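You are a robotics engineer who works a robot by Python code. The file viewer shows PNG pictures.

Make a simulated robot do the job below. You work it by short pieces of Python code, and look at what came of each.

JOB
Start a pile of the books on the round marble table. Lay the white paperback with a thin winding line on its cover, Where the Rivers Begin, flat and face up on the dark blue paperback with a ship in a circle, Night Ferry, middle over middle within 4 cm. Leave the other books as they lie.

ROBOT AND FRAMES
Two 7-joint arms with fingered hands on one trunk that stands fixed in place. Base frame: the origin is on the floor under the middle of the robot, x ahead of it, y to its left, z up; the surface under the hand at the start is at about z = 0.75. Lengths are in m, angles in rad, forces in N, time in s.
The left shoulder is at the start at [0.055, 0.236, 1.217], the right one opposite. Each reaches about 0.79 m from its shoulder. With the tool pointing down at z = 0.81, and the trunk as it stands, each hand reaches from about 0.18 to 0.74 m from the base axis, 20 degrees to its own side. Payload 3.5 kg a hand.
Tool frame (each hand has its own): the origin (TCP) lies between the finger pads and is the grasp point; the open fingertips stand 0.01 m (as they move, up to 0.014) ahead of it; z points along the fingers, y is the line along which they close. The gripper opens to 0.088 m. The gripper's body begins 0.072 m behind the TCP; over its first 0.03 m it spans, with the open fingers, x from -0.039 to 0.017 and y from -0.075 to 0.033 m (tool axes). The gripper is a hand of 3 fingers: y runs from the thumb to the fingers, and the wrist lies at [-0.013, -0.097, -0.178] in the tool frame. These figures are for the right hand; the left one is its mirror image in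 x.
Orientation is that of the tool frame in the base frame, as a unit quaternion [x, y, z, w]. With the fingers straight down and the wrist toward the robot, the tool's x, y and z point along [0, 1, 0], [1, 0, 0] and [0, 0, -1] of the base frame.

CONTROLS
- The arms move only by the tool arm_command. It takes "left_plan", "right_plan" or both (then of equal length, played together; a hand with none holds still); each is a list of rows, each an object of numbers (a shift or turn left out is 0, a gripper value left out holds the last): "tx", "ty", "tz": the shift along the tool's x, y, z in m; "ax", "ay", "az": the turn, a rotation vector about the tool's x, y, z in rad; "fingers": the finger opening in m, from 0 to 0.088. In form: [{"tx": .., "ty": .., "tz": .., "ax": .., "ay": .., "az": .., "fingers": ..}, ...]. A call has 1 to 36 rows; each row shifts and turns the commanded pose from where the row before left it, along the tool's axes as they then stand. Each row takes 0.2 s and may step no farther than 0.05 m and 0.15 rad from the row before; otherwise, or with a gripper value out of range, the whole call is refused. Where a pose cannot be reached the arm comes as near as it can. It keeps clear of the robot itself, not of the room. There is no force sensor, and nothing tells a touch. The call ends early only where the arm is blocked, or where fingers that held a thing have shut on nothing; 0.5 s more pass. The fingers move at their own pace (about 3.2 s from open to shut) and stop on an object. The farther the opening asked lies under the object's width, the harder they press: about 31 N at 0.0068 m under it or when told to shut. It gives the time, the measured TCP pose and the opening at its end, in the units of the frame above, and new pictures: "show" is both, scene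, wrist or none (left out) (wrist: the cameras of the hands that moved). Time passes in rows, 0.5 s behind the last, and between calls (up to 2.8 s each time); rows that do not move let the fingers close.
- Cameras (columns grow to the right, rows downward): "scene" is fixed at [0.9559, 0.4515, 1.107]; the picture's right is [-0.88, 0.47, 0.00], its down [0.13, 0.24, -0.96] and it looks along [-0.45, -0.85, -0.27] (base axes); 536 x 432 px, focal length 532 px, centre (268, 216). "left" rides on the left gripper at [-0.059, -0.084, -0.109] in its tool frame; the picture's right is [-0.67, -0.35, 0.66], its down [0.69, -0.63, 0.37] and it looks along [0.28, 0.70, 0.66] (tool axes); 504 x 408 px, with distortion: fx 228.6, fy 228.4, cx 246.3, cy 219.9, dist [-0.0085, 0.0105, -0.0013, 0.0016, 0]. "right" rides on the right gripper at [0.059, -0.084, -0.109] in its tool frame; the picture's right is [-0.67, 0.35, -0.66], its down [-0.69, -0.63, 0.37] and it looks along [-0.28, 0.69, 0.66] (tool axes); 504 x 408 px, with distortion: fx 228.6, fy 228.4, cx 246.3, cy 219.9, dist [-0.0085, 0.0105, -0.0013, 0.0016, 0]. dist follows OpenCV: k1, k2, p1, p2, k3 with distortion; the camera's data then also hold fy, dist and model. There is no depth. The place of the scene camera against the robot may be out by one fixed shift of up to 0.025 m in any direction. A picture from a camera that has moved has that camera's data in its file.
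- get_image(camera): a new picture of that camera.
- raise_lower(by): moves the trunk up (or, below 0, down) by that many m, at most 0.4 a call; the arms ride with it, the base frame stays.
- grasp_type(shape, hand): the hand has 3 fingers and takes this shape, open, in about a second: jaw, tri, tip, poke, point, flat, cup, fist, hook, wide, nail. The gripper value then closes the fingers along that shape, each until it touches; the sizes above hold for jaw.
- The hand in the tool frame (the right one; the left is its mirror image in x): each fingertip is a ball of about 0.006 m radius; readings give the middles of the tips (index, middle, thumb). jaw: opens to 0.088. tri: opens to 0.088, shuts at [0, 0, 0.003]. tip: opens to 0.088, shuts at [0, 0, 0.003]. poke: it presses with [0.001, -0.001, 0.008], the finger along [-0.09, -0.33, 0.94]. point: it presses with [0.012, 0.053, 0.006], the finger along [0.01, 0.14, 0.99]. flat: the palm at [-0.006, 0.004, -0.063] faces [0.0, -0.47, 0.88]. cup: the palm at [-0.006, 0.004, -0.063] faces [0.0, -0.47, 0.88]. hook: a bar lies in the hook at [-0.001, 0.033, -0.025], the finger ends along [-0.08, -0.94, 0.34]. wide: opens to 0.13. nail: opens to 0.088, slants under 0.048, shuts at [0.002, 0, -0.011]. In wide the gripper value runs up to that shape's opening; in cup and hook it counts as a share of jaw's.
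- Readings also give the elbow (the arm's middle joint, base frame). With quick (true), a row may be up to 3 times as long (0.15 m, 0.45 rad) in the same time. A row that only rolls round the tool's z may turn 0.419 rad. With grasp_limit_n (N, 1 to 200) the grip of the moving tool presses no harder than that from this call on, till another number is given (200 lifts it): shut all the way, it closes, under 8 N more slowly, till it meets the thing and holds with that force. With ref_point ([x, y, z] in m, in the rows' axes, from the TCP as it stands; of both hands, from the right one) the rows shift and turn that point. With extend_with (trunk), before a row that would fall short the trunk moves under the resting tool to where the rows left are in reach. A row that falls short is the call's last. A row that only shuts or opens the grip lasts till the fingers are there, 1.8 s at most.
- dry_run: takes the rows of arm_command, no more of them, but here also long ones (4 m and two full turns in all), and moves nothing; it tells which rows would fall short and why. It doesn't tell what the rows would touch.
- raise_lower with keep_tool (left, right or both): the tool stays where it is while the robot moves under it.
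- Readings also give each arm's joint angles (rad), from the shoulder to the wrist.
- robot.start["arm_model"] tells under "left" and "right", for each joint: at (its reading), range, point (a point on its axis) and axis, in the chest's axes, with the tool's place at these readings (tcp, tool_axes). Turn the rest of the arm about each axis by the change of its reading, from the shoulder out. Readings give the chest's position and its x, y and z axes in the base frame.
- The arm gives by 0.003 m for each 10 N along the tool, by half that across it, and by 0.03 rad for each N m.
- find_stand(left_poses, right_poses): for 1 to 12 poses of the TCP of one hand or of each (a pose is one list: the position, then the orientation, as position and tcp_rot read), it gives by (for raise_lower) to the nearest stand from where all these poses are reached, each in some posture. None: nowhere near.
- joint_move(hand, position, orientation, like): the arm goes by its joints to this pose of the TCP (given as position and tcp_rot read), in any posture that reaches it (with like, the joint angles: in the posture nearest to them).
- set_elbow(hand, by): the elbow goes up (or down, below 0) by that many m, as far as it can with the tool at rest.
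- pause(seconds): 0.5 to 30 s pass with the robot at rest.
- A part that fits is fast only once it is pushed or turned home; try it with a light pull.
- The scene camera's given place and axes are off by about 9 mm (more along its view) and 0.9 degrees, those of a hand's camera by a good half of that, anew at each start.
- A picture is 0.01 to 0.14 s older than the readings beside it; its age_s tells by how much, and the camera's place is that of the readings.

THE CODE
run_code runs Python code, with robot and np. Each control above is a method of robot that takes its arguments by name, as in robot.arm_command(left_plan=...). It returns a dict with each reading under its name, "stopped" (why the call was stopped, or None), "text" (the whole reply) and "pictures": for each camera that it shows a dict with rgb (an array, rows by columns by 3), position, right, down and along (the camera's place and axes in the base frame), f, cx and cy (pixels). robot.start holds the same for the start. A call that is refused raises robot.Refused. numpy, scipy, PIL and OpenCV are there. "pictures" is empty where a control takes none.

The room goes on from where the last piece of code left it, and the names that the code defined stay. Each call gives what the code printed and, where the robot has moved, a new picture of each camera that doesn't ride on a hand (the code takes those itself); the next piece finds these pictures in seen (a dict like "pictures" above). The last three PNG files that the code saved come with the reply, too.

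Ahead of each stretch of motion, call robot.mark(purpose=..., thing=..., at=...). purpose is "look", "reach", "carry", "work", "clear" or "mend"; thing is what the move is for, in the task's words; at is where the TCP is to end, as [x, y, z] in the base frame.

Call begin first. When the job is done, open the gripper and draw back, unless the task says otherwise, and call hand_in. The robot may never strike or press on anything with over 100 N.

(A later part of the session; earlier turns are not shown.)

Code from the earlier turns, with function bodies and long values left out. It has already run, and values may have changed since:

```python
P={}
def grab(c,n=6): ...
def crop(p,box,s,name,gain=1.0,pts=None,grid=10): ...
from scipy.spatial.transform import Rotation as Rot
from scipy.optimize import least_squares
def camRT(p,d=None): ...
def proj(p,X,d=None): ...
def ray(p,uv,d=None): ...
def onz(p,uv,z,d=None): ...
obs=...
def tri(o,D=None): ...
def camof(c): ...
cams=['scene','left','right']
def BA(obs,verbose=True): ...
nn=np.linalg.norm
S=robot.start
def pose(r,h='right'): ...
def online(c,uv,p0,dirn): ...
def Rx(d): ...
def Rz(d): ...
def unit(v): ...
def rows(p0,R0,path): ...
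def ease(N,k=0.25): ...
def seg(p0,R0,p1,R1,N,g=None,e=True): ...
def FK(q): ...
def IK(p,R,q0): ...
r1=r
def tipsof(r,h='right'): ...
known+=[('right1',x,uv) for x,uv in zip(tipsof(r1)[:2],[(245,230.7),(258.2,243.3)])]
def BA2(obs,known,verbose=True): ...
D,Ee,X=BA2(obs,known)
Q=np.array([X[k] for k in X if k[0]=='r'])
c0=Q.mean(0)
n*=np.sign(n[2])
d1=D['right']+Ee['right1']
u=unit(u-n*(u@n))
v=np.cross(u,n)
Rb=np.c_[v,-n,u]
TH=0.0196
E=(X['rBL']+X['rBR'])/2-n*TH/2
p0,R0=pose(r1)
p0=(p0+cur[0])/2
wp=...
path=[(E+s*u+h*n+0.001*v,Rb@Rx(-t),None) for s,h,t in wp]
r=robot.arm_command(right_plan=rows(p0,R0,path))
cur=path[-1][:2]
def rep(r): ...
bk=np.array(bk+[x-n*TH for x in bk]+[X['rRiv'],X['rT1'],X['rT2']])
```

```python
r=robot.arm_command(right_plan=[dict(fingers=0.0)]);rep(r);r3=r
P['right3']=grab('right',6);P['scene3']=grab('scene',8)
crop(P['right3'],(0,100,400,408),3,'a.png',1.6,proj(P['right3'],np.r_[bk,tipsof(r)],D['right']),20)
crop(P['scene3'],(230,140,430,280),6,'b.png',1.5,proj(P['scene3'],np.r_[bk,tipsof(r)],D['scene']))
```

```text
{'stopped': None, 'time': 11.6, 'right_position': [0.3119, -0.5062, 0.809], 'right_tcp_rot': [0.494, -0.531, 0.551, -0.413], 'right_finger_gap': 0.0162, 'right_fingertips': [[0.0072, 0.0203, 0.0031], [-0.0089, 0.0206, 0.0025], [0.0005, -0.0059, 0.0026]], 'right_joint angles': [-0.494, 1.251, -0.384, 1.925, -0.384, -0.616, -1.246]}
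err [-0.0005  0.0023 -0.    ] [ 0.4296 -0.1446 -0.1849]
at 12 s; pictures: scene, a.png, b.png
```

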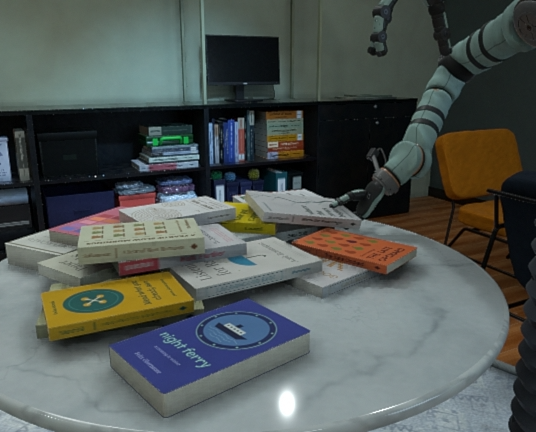

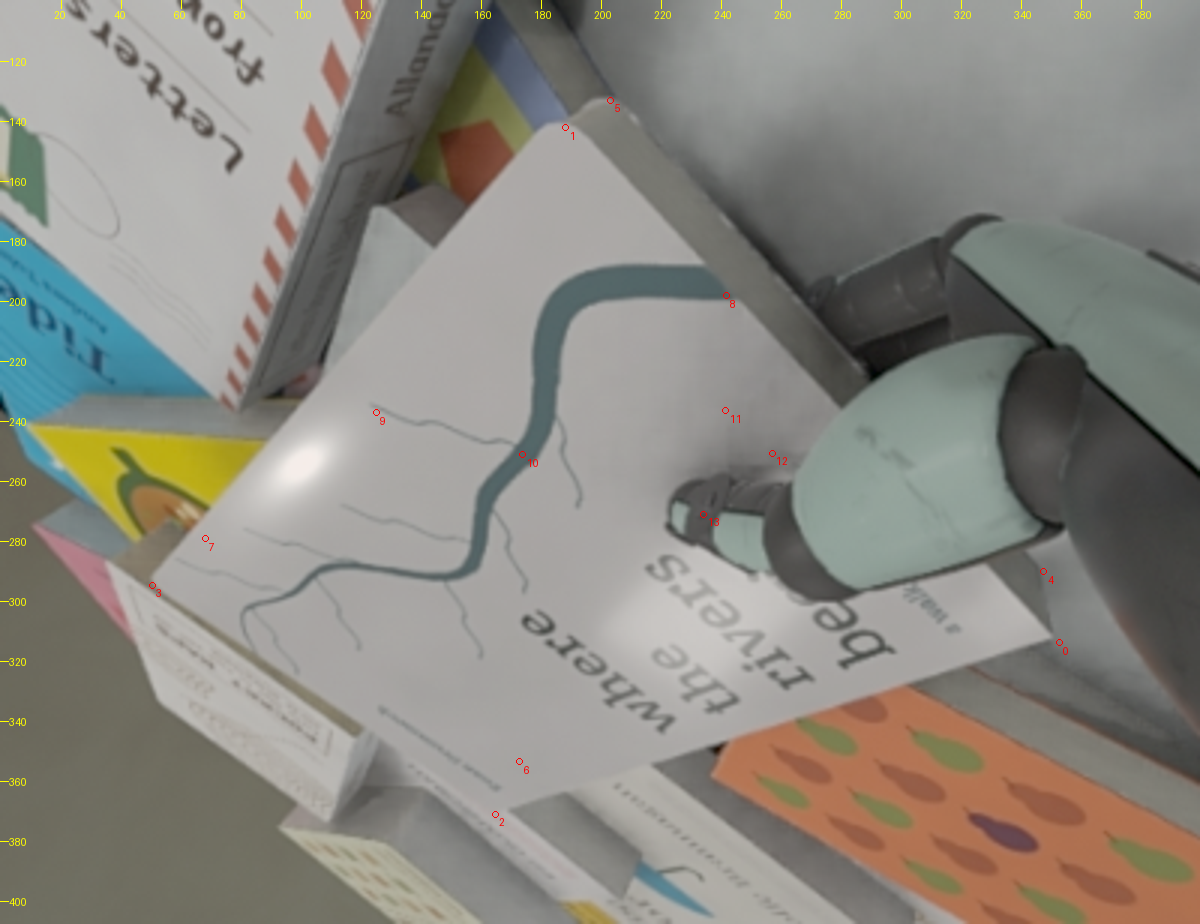

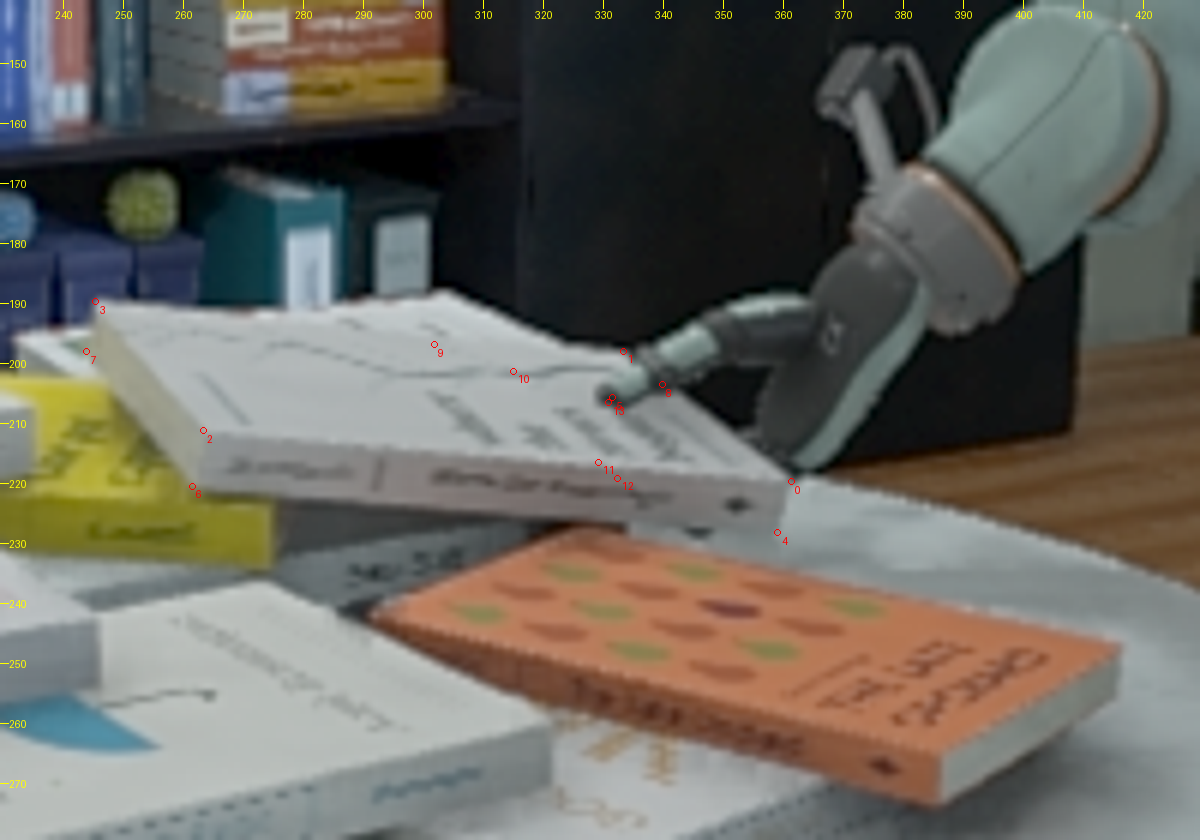

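```python
p0,R0=cur
p1=p0+np.array([0,0,0.07])
path=seg(p0,R0,p1,R0,8)
robot.mark(purpose="carry",thing="white paperback Where the Rivers Begin",at=[float(x) for x in p1])
r=robot.arm_command(right_plan=rows(p0,R0,path));cur=path[-1][:2];rep(r);r4=r
pg,Rg=pose(r3);bkT=(bk-pg)@Rg
p_,R_=pose(r);bkn=p_+bkT@R_.T
P['right4']=grab('right',6);P['scene4']=grab('scene',8)
crop(P['right4'],(0,100,400,408),3,'a.png',1.6,proj(P['right4'],np.r_[bkn,tipsof(r)],D['right']),20)
crop(P['scene4'],(220,110,420,250),6,'b.png',1.5,proj(P['scene4'],np.r_[bkn,tipsof(r)],D['scene']))
```

```text
{'stopped': None, 'time': 13.6, 'right_position': [0.3113, -0.508, 0.8768], 'right_tcp_rot': [0.497, -0.534, 0.547, -0.411], 'right_finger_gap': 0.0159, 'right_fingertips': [[0.007, 0.0177, 0.0015], [-0.0079, 0.02, 0.0025], [-0.0007, -0.0073, 0.002]], 'right_joint angles': [-0.705, 1.489, -0.185, 2.136, -0.232, -0.705, -1.154]}
err [-0.0011  0.0005 -0.0022] [-0.2586 -0.2958 -0.136 ]
at 14 s; pictures: scene, a.png, b.png
```

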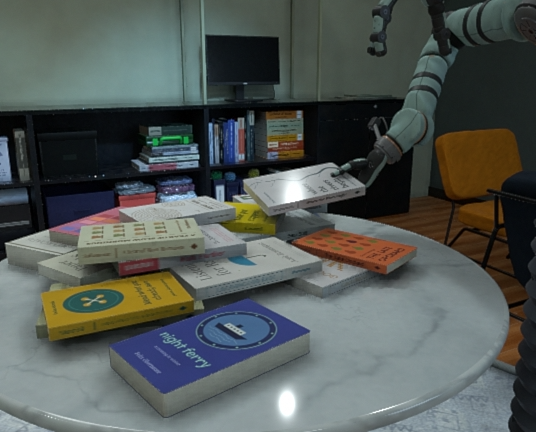

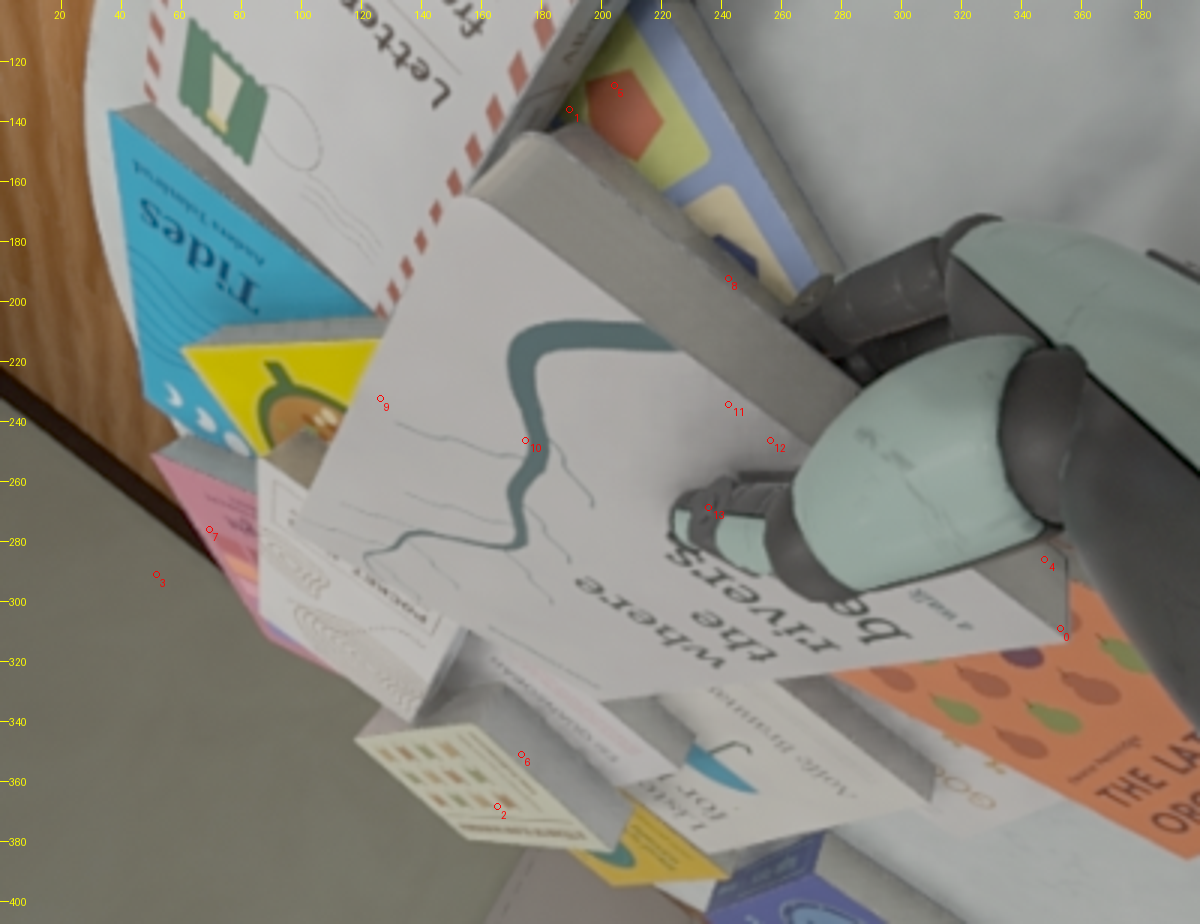

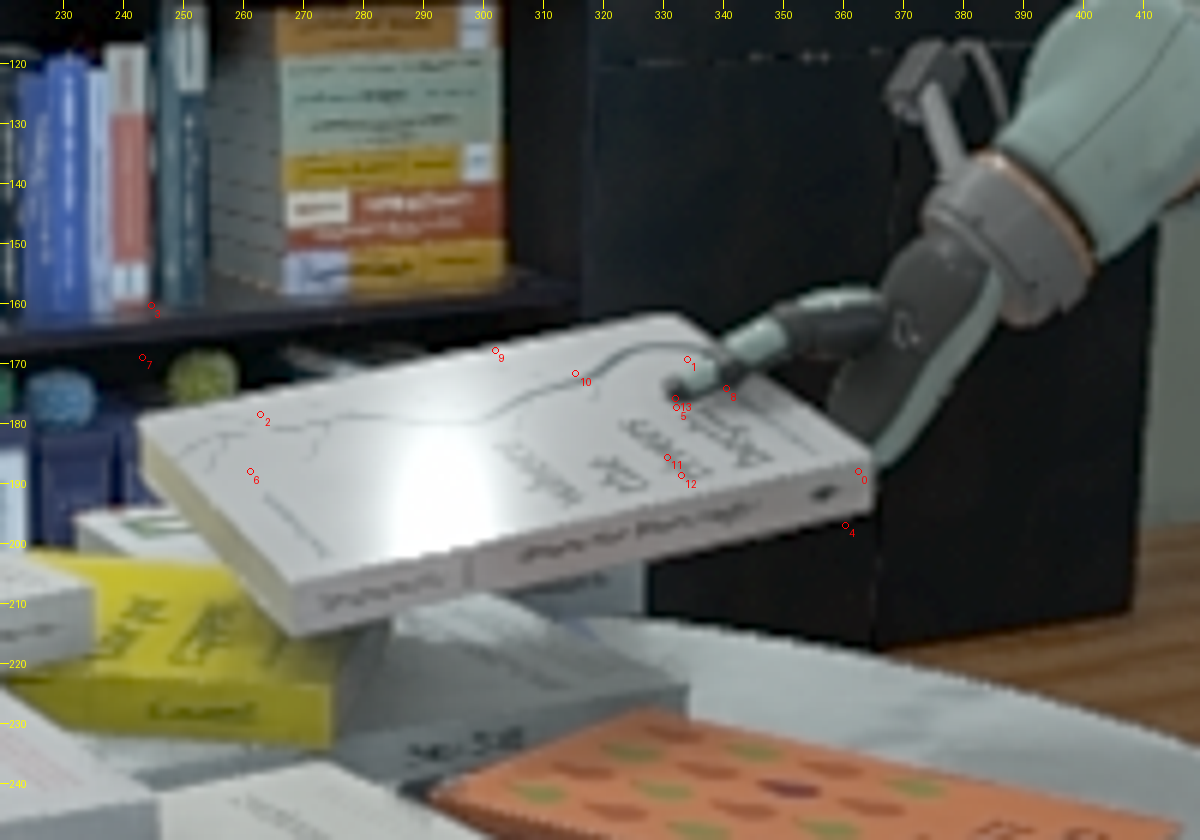

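```python
BC=bk[:8].mean(0);bkL=(bk-BC)@Rb;print(bkL)
def fitbook(o,c0,R0):
    def f(x):
        W=x[:3]+bkL@(R0@Rot.from_rotvec(x[3:]).as_matrix()).T
        return np.concatenate([(proj(P[c],W[i],D[camof(c)])[0]-uv)*(1 if c[0]=='s' else .6) for c,d in o.items() for i,uv in d.items()])
    s=least_squares(f,np.r_[c0,0,0,0],loss='soft_l1');print('res',s.fun.round(1))
    return s.x[:3],R0@Rot.from_rotvec(s.x[3:]).as_matrix()
c4,R4=fitbook({'scene4':{0:(365.3,184.8),1:(332,161.3),2:(269,206.7),3:(242.3,179.3),6:(269.2,215.7),4:(365.3,194)},'right4':{0:(355.5,313.8),1:(152.8,161.8),2:(200.5,333.5),3:(97.2,277.8),8:(221.8,212.2),9:(131.8,240.5)}},BC,Rb)
def bookrep(c,R,r):
    p_,R_=pose(r);print('centre',c,'\naxes',R.T,'\ncorners',c+bkL[:8]@R.T);print('in tool',(c-p_)@R_,np.degrees(Rot.from_matrix(R_.T@R).as_rotvec()),'\ntips in book',(tipsof(r)-c)@R)
bookrep(c4,R4,r4)
print((tipsof(r3)-BC)@Rb)
pp=grab('right',4);print(np.abs(pp['rgb'].astype(int)-P['right4']['rgb']).mean())
crop(pp,(80,120,380,350),4,'a.png',1.3,proj(pp,c4+bkL@R4.T,D['right']),20)
```

```text
[[-0.0711 -0.0093 -0.111 ]
 [ 0.0711 -0.0106 -0.1096]
 [-0.0711 -0.0098  0.1114]
 [ 0.0711 -0.0095  0.1093]
 [-0.0711  0.0103 -0.111 ]
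 [ 0.0711  0.009  -0.1096]
 [-0.0711  0.0098  0.1114]
 [ 0.0711  0.0101  0.1093]
 [ 0.0341 -0.0092 -0.1094]
 [ 0.0609 -0.0086 -0.0243]
 [ 0.0332 -0.0092 -0.046 ]]
res [-0.3 -0.  -1.2 -0.3 -0.8 -0.4  0.5 -0.1 -0.8 -0.6 -0.9 -0.8  3.3 -0.5 -0.2  0.5  0.4 -0.1  0.2 -0.5  0.  -0.3  0.6  0. ]
centre [ 0.3844 -0.5152  0.8669] 
axes [[-0.0592 -0.9774  0.2028]
 [-0.1274 -0.1941 -0.9727]
 [ 0.9901 -0.0834 -0.113 ]] 
corners [[ 0.2798 -0.4346  0.8741]
 [ 0.2729 -0.5735  0.904 ]
 [ 0.5001 -0.453   0.8494]
 [ 0.4895 -0.592   0.8783]
 [ 0.2773 -0.4384  0.855 ]
 [ 0.2704 -0.5773  0.8849]
 [ 0.4976 -0.4568  0.8304]
 [ 0.487  -0.5958  0.8592]]
in tool [-0.0063  0.0045  0.0737] [-1.9627 -5.6735 -6.2209] 
tips in book [[ 0.0045  0.0166 -0.0725]
 [-0.0104  0.0172 -0.07  ]
 [-0.0004 -0.0091 -0.0723]]
[[ 0.0061  0.015  -0.0756]
 [-0.01    0.0152 -0.0763]
 [-0.0007 -0.0107 -0.0704]]
2.225655539993775
at 14 s; pictures: a.png
```

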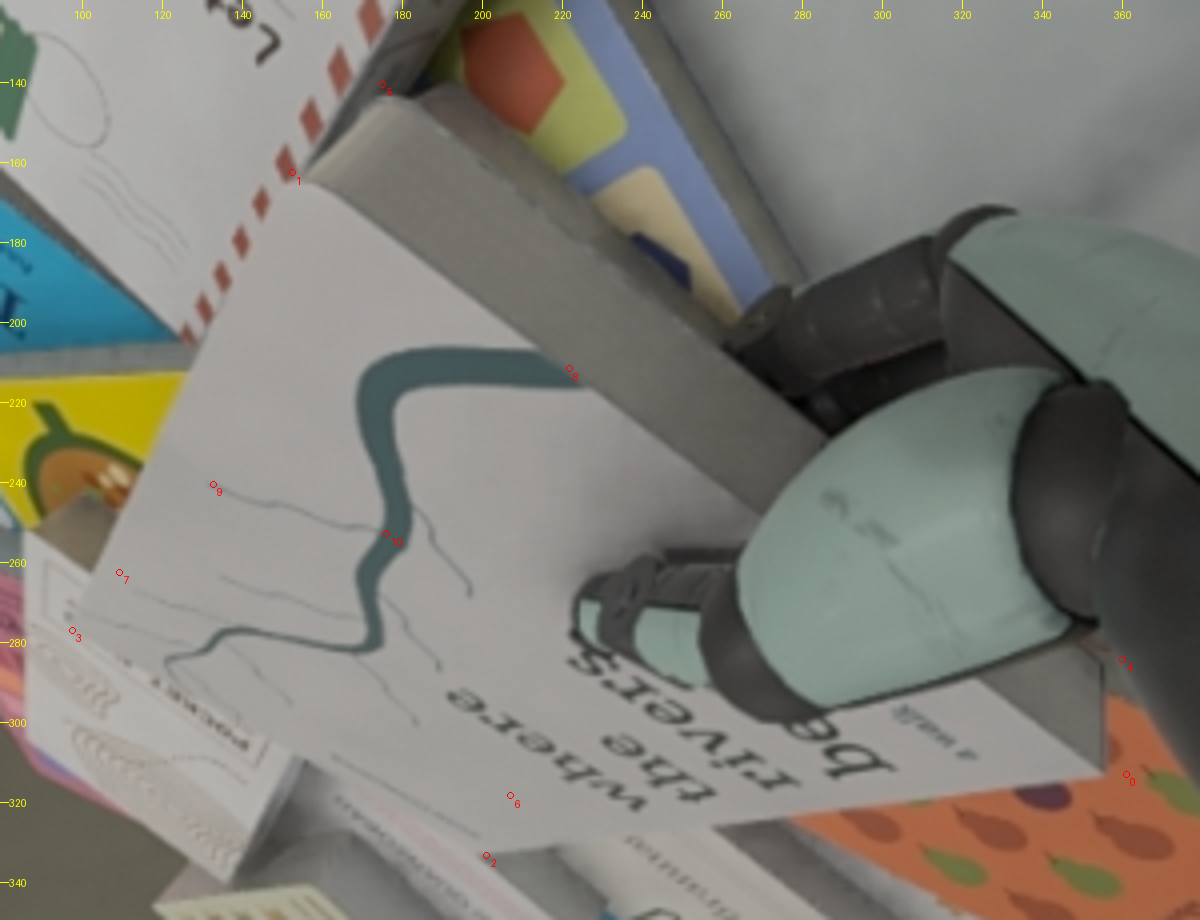

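```python
NC=np.mean([X[k] for k in['nA','nB','nC','nD']],0);nu=unit((X['nA']+X['nB']-X['nC']-X['nD'])*[1,1,0]);nv=np.cross(nu,[0,0,1])
Rn=np.c_[nv,[0,0,-1],nu];print(NC,nu)
p0,R0=cur
Rrel=R0.T@R4;crel=(c4-p0)@R0
Rt=Rn@Rx(-7)@Rrel.T
pt=NC-0.05*nu-Rt@crel;pt[2]=0.872
B=np.array([p0,p0+[0.0,0.03,0.12],[0.43,-0.215,0.93],pt])
w=Rot.from_matrix(R0.T@Rt).as_rotvec()
eul=lambda R:Rot.from_matrix(R@np.c_[[0,-1,0],[0,0,-1],[1,0,0]].T).as_euler('ZYX',degrees=True)
mk=lambda e:Rot.from_euler('ZYX',e,degrees=True).as_matrix()@np.c_[[0,-1,0],[0,0,-1],[1,0,0]]
e0,e1=eul(R0),eul(Rt);print(e0,e1)
path=[]
for s in ease(26,0.25):
    p=(1-s)**3*B[0]+3*s*(1-s)**2*B[1]+3*s*s*(1-s)*B[2]+s**3*B[3]
    k=1-(1-min(1,s/0.4))**2
    path.append((p,mk(e0+(e1-e0)*[s,s,k]),None))
rw=rows(p0,R0,path);print(max(nn([x['tx'],x['ty'],x['tz']]) for x in rw),np.array([p[0] for p in path])[::3])
t=robot.dry_run(right_plan=rw)['text'];print(t)
if 'every row is in reach' in t:
    robot.mark(purpose="carry",thing="white paperback Where the Rivers Begin",at=[float(x) for x in pt])
    r=robot.arm_command(right_plan=rw);cur=path[-1][:2];rep(r);r5=r
    p_,R_=pose(r);pg,Rg=pose(r4);bkn=p_+((c4+bkL@R4.T-pg)@Rg)@R_.T
    nf=np.array([X[k] for k in['nA','nB','nC','nD']])
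    P['right5']=grab('right',6);P['scene5']=grab('scene',8);P['left5']=grab('left',6)
    crop(P['right5'],(0,100,400,408),3,'a.png',1.6,proj(P['right5'],np.r_[bkn,nf],D['right']),20)
    crop(P['scene5'],(100,170,400,425),4,'b.png',1.3,proj(P['scene5'],np.r_[bkn,nf],D['scene']),20)
    crop(P['left5'],(285,120,504,350),5,'c.png',1.4,proj(P['left5'],np.r_[bkn,nf],D['left']),20)
```

```text
[ 0.7502 -0.127   0.7813] [0.9747 0.2235 0.    ]
[-10.403    3.3825  -5.905 ] [6.7984 5.0883 5.7114]
0.03024358284395086 [[ 0.3124 -0.5079  0.8811]
 [ 0.3149 -0.4962  0.9054]
 [ 0.3289 -0.46    0.9327]
 [ 0.3564 -0.406   0.9445]
 [ 0.3964 -0.3429  0.9423]
 [ 0.4484 -0.278   0.9295]
 [ 0.5117 -0.2186  0.9095]
 [ 0.5822 -0.1738  0.8868]
 [ 0.6278 -0.1556  0.873 ]]
every row is in reach
right fingertips at the last pose, as now bent (base frame): [[0.631, -0.158, 0.852], [0.629, -0.143, 0.852], [0.632, -0.153, 0.878]]
{'stopped': None, 'time': 19.3, 'right_position': [0.6296, -0.1524, 0.8695], 'right_tcp_rot': [0.528, -0.515, 0.425, -0.526], 'right_finger_gap': 0.0158, 'right_fingertips': [[0.003, 0.0226, 0.0032], [-0.0099, 0.0155, 0.0012], [0.0091, -0.0044, 0.001]], 'right_joint angles': [0.784, 0.618, -0.923, 1.477, 0.552, -1.005, -1.822]}
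err [-0.0016  0.0021 -0.0025] [ 0.1221  0.0102 -0.3613]
at 19 s; pictures: scene, a.png, b.png, c.png
```

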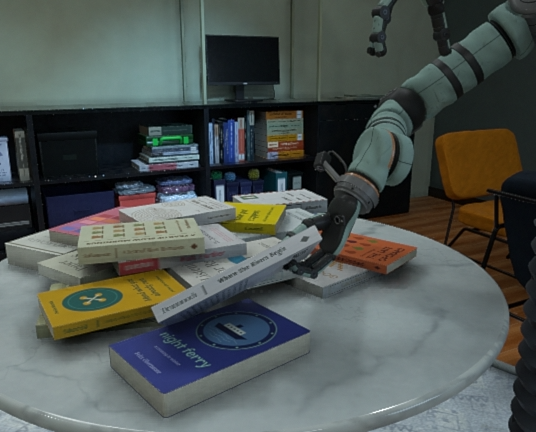

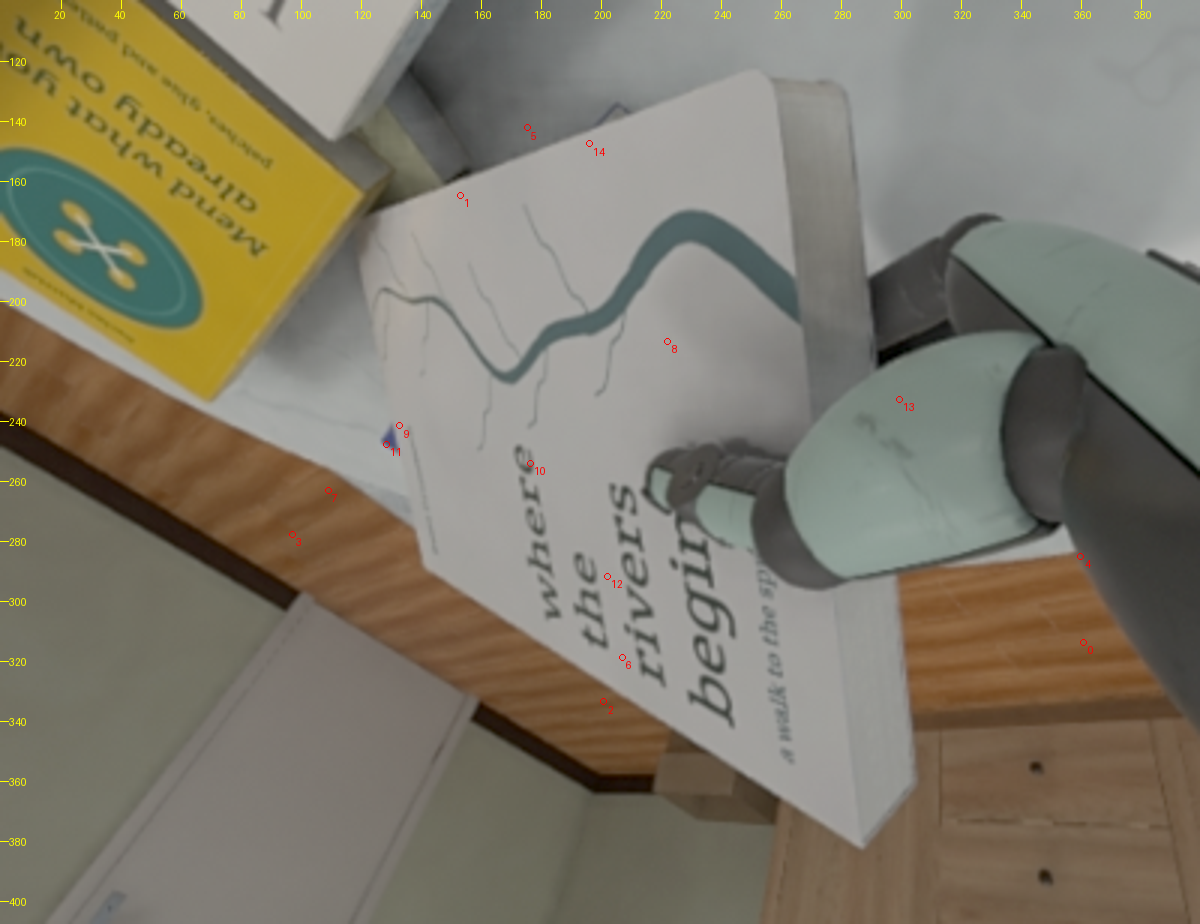

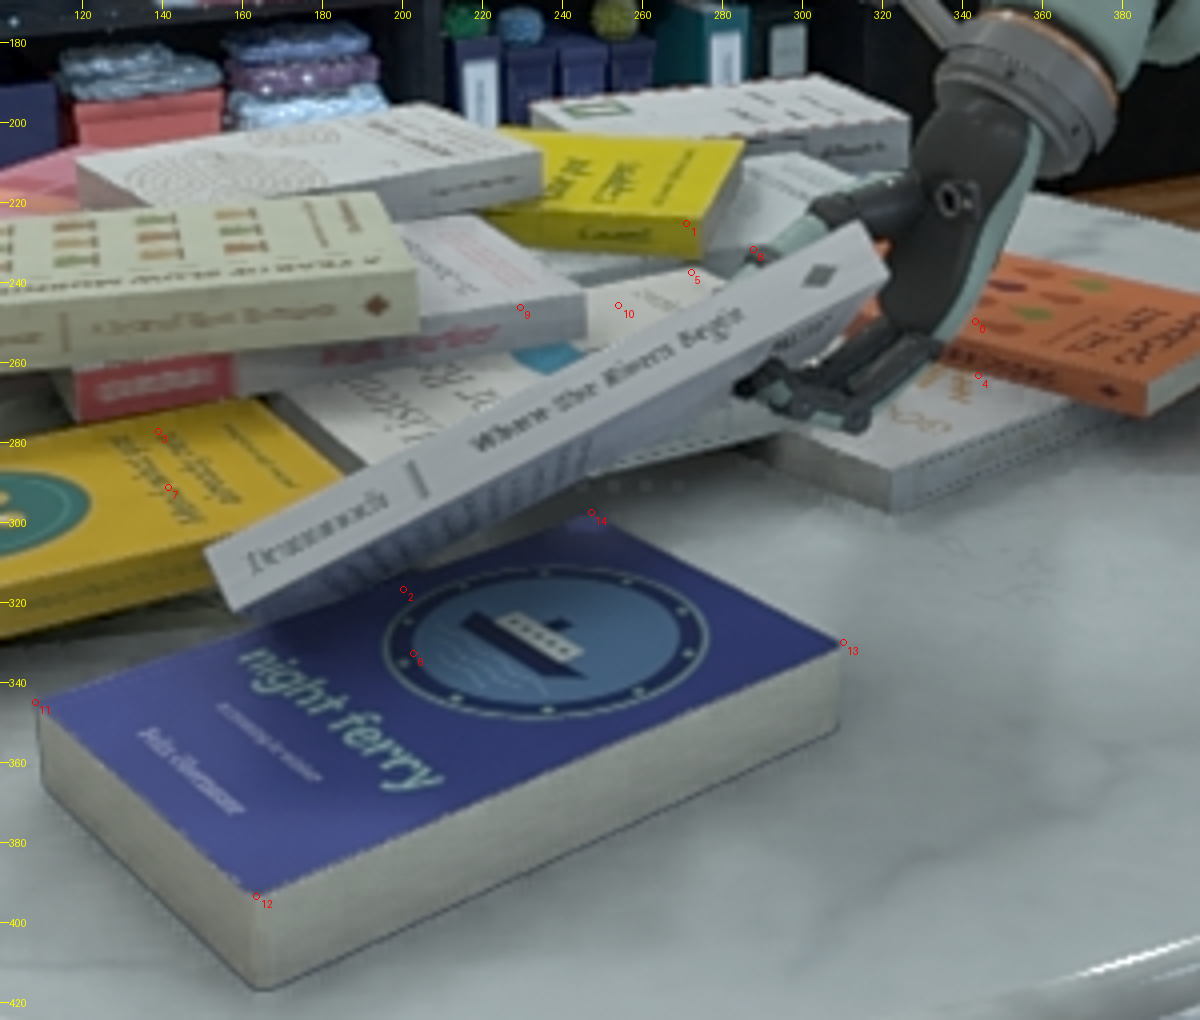

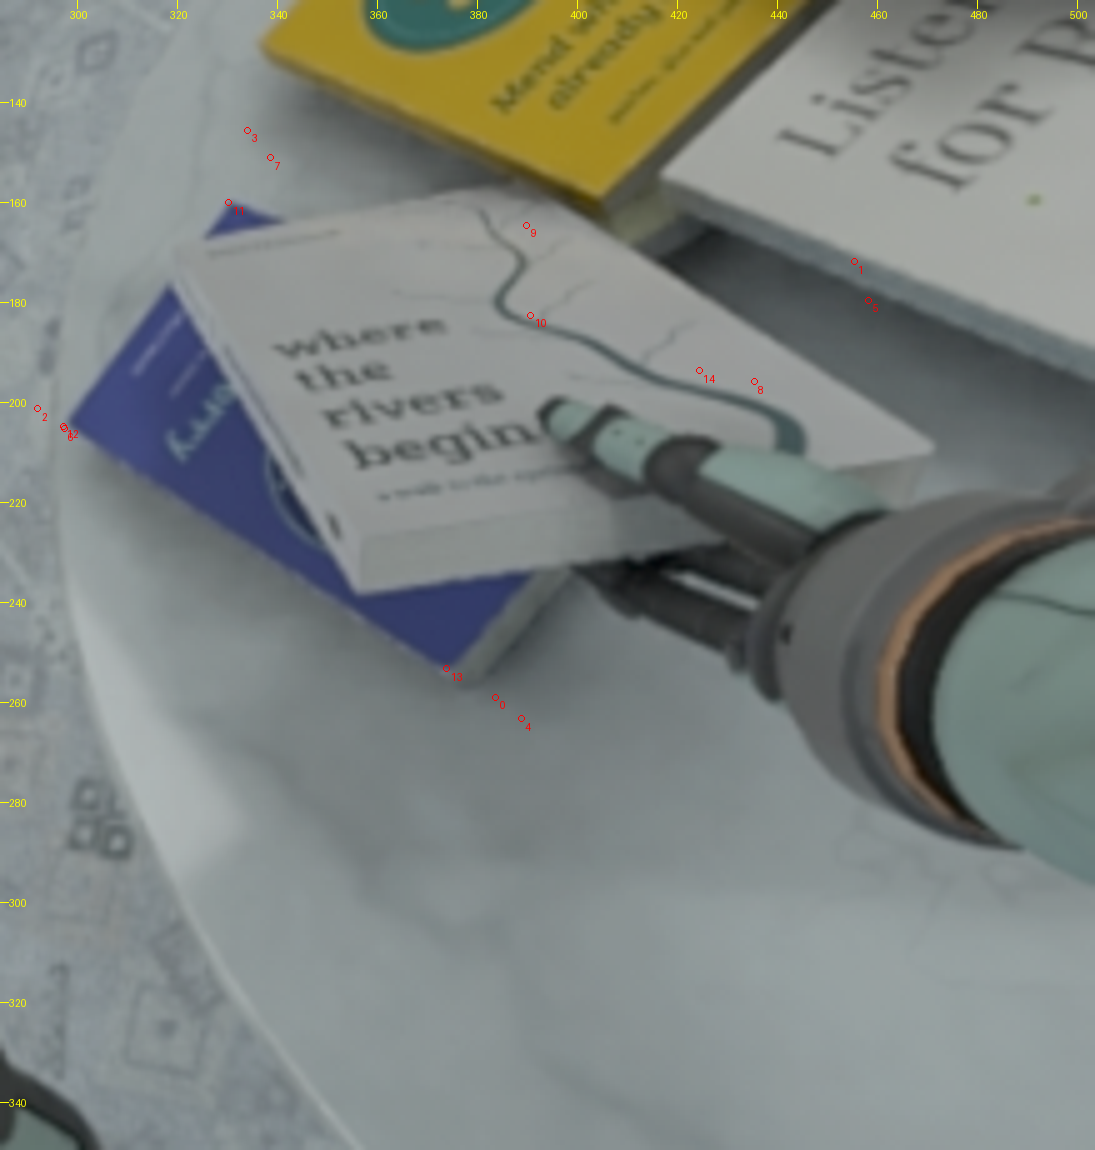

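```python
c5,R5=fitbook({'scene5':{0:(314.5,224.8),4:(322,237.8),2:(150,307.3),6:(157.8,323)},
'right5':{0:(286.8,382.8),4:(305.2,360.5),1:(256.2,120.5),2:(140.8,288.2),3:(116.8,172.5),8:(265.8,201.5),9:(174.5,167.8)},
'left5':{0:(356.5,226.9),4:(356.3,238.3),1:(472.5,209.1),2:(319.1,168.7),3:(391.1,155.5),9:(423.9,183.9)}},np.array([.69,-.16,.85]),Rb)
bookrep(c5,R5,r5);print(eul(R5),eul(cur[1]))
print('y4',tri({'left5':(404.5,158.7),'right5':(121.5,165.5)},D),onz(P['left5'],(404.5,158.7),0.7906,D['left']),X['y4'])
print('y1',onz(P['left5'],(336.1,128.5),0.7906,D['left']),onz(P['left'],obs['y1']['left'],0.7906,D['left']))
print('y3',onz(P['scene5'],(164.3,269),0.7906,D['scene']),X['y3'])
print('in NF frame',(c5+bkL[:8]@R5.T-NC)@Rn)
crop(P['right5'],(80,110,230,260),7,'a.png',1.6,proj(P['right5'],c5+bkL@R5.T,D['right']))
crop(P['scene5'],(0,180,330,360),4,'b.png',1.3,proj(P['scene5'],c5+bkL@R5.T,D['scene']),20)
crop(P['scene4'],(0,180,330,360),4,'c.png',1.3,None,20)
```

```text
res [-0.8 -1.  -0.7 -0.3  0.2  0.1 -0.4 -0.7  1.3 -0.8  0.8 -0.3 -0.   1.3  0.8 -1.1  0.1  0.2  0.4 -0.1  0.5 -0.2 -0.  -0.5 -0.1 -0.7  0.3 -1.4  0.6
 -0.3 -0.6 -0.3 -0.4 -0.8]
centre [ 0.6967 -0.1676  0.8367] 
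axes [[-0.3413 -0.8104 -0.4761]
 [-0.2324  0.5636 -0.7927]
 [ 0.9108 -0.1599 -0.3807]] 
corners [[ 0.622  -0.0974  0.9202]
 [ 0.575  -0.2137  0.8529]
 [ 0.8247 -0.1333  0.8359]
 [ 0.7741 -0.2481  0.7688]
 [ 0.6174 -0.0864  0.9047]
 [ 0.5704 -0.2026  0.8374]
 [ 0.8201 -0.1222  0.8204]
 [ 0.7696 -0.237   0.7533]]
in tool [0.0254 0.0248 0.0674] [-11.4559  21.1273  29.2414] 
tips in book [[ 0.006   0.0156 -0.0659]
 [-0.0067  0.0163 -0.0735]
 [-0.     -0.0103 -0.0736]]
[-9.9586 22.3761 30.9915] [6.7984 5.0883 5.7114]
y4 [ 0.7302 -0.2469  0.7934] [ 0.7315 -0.2473  0.7906] [ 0.7375 -0.2304  0.7907]
y1 [ 0.9241 -0.2336  0.7906] [ 0.9307 -0.2334  0.7906]
y3 [ 0.7391 -0.3658  0.7906] [ 0.7367 -0.3536  0.7907]
in NF frame [[-0.0575 -0.1389 -0.1183]
 [ 0.0453 -0.0716 -0.1901]
 [ 0.0227 -0.0546  0.0712]
 [ 0.1233  0.0125 -0.0037]
 [-0.0693 -0.1234 -0.1203]
 [ 0.0335 -0.0561 -0.1921]
 [ 0.0109 -0.0391  0.0693]
 [ 0.1115  0.028  -0.0057]]
at 19 s; pictures: a.png, b.png, c.png
```

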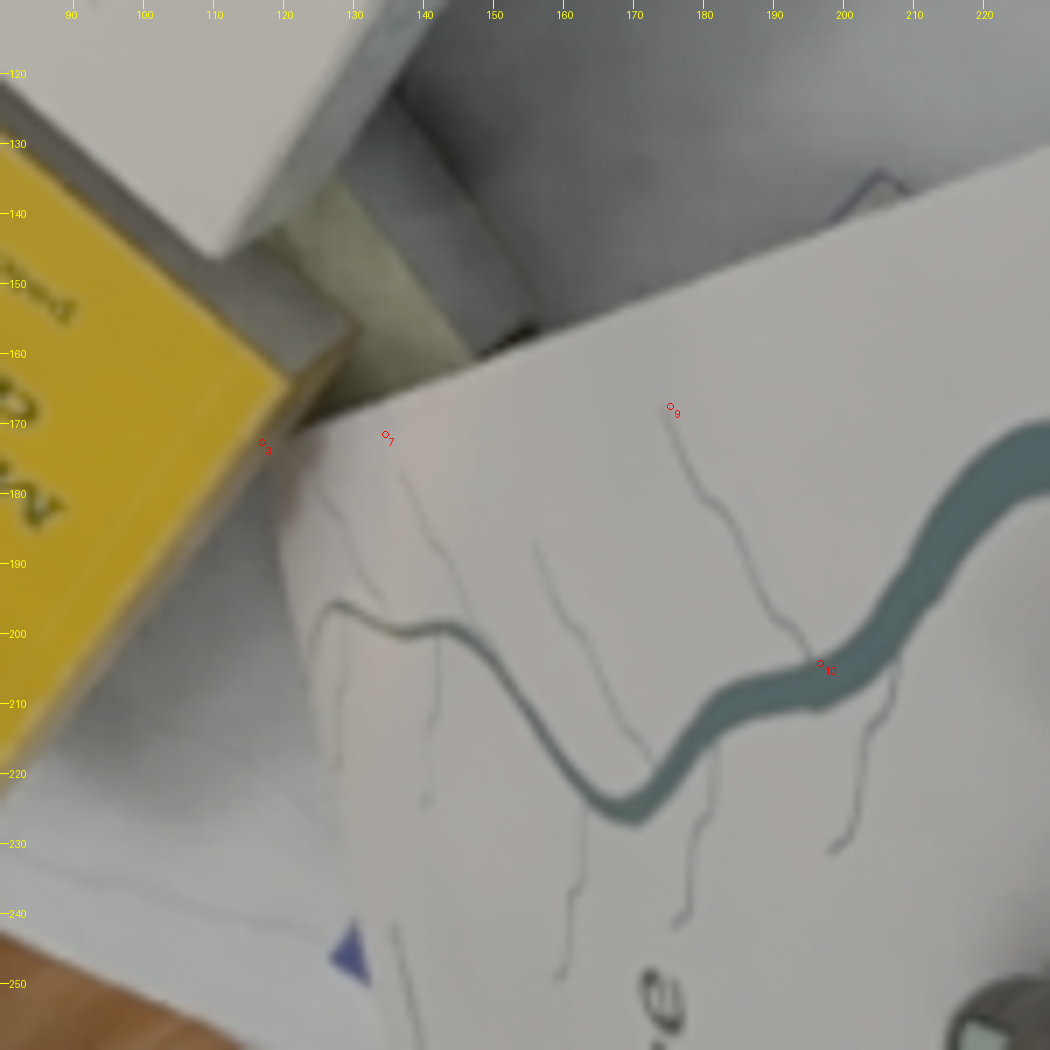

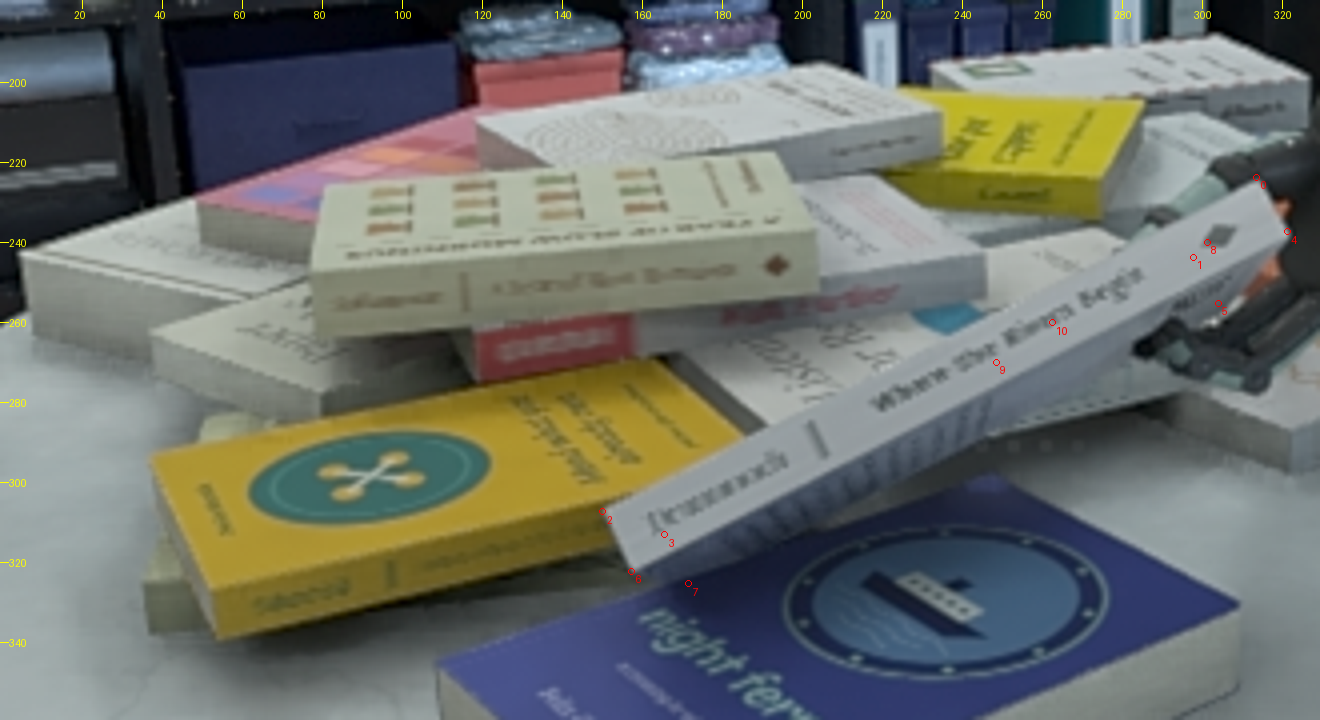

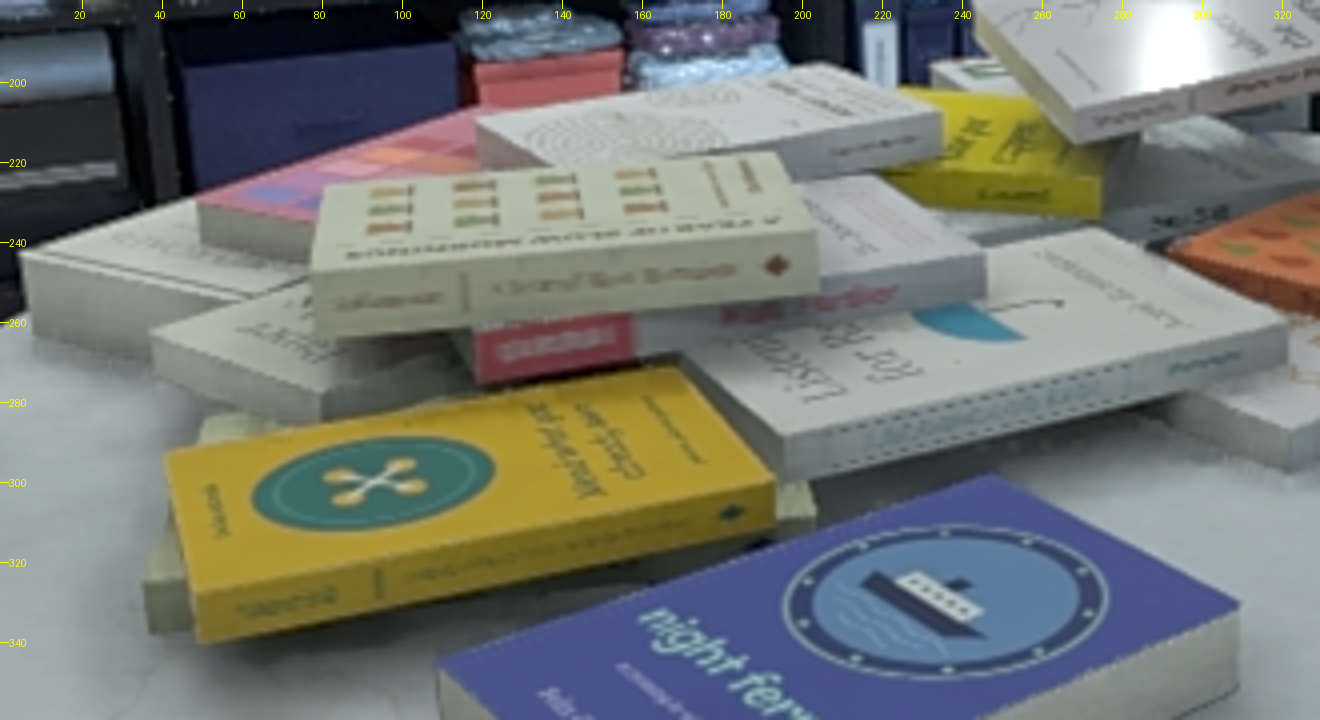

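```python
pm,Rm=pose(r5);off=pm-cur[0]
p0,R0=cur
tipT=np.array([-0.002,0.019,0.002])
f0=p0+off+R0@tipT
C1=NC+Rn@np.array([0.067,0,0.027])-np.array([0,0,0.006])
dv=f0-C1;L0=nn(dv);hd=unit(dv*[1,1,0]);print(f0,C1,L0,hd)
e0=eul(R0);path=[]
for s in ease(14,0.3):
    h=dv[2]*(1-s)+0.001*s;L=L0+0.007*min(1,s/0.3)
    f=C1+hd*np.sqrt(L*L-h*h)+[0,0,h]
    R=mk([e0[0],e0[1]+(18-e0[1])*s**1.5,e0[2]*(1-s)-6*np.sin(np.pi*s)])
    path.append((f-R@tipT-off*[1,1,1-0.3*s],R,None))
print(path[-1][0],(f-NC)@Rn)
rw=rows(p0,R0,path)
t=robot.dry_run(right_plan=rw)['text'];print(t)
if 'every row is in reach' in t:
    robot.mark(purpose="carry",thing="white paperback Where the Rivers Begin",at=[float(x) for x in path[-1][0]])
    r=robot.arm_command(right_plan=rw);cur=path[-1][:2];rep(r);r6=r;print(tipsof(r))
    P['right6']=grab('right',6);P['scene6']=grab('scene',8);P['left6']=grab('left',6)
    crop(P['right6'],(0,100,400,408),3,'a.png',1.6,proj(P['right6'],nf,D['right']),20)
    crop(P['scene6'],(100,170,400,425),4,'b.png',1.3,proj(P['scene6'],nf,D['scene']),20)
    crop(P['left6'],(285,120,504,350),5,'c.png',1.4,proj(P['left6'],nf,D['left']),20)
```

```text
[ 0.6295 -0.1485  0.8507] [ 0.7914 -0.1863  0.7753] 0.1826176803498329 [-0.9738  0.2273  0.    ]
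[ 0.6125 -0.1468  0.7967] [-0.0163  0.005  -0.1433]
every row is in reach
right fingertips at the last pose, as now bent (base frame): [[0.608, -0.148, 0.774], [0.607, -0.136, 0.78], [0.615, -0.154, 0.799]]
{'stopped': None, 'time': 22.6, 'right_position': [0.6118, -0.1445, 0.7979], 'right_tcp_rot': [0.597, -0.532, 0.396, -0.452], 'right_finger_gap': 0.0163, 'right_fingertips': [[0.0154, 0.0176, 0.0039], [-0.0091, 0.02, 0.0031], [0.0022, -0.0083, 0.0012]], 'right_joint angles': [0.808, 0.524, -1.009, 1.292, 0.686, -1.052, -1.927]}
err [-0.0007  0.0023  0.0012] [ 1.8485 -0.2705  0.4024]
[[ 0.6125 -0.1598  0.7798]
 [ 0.6081 -0.1356  0.7779]
 [ 0.6155 -0.1463  0.8055]]
at 23 s; pictures: scene, a.png, b.png, c.png
```

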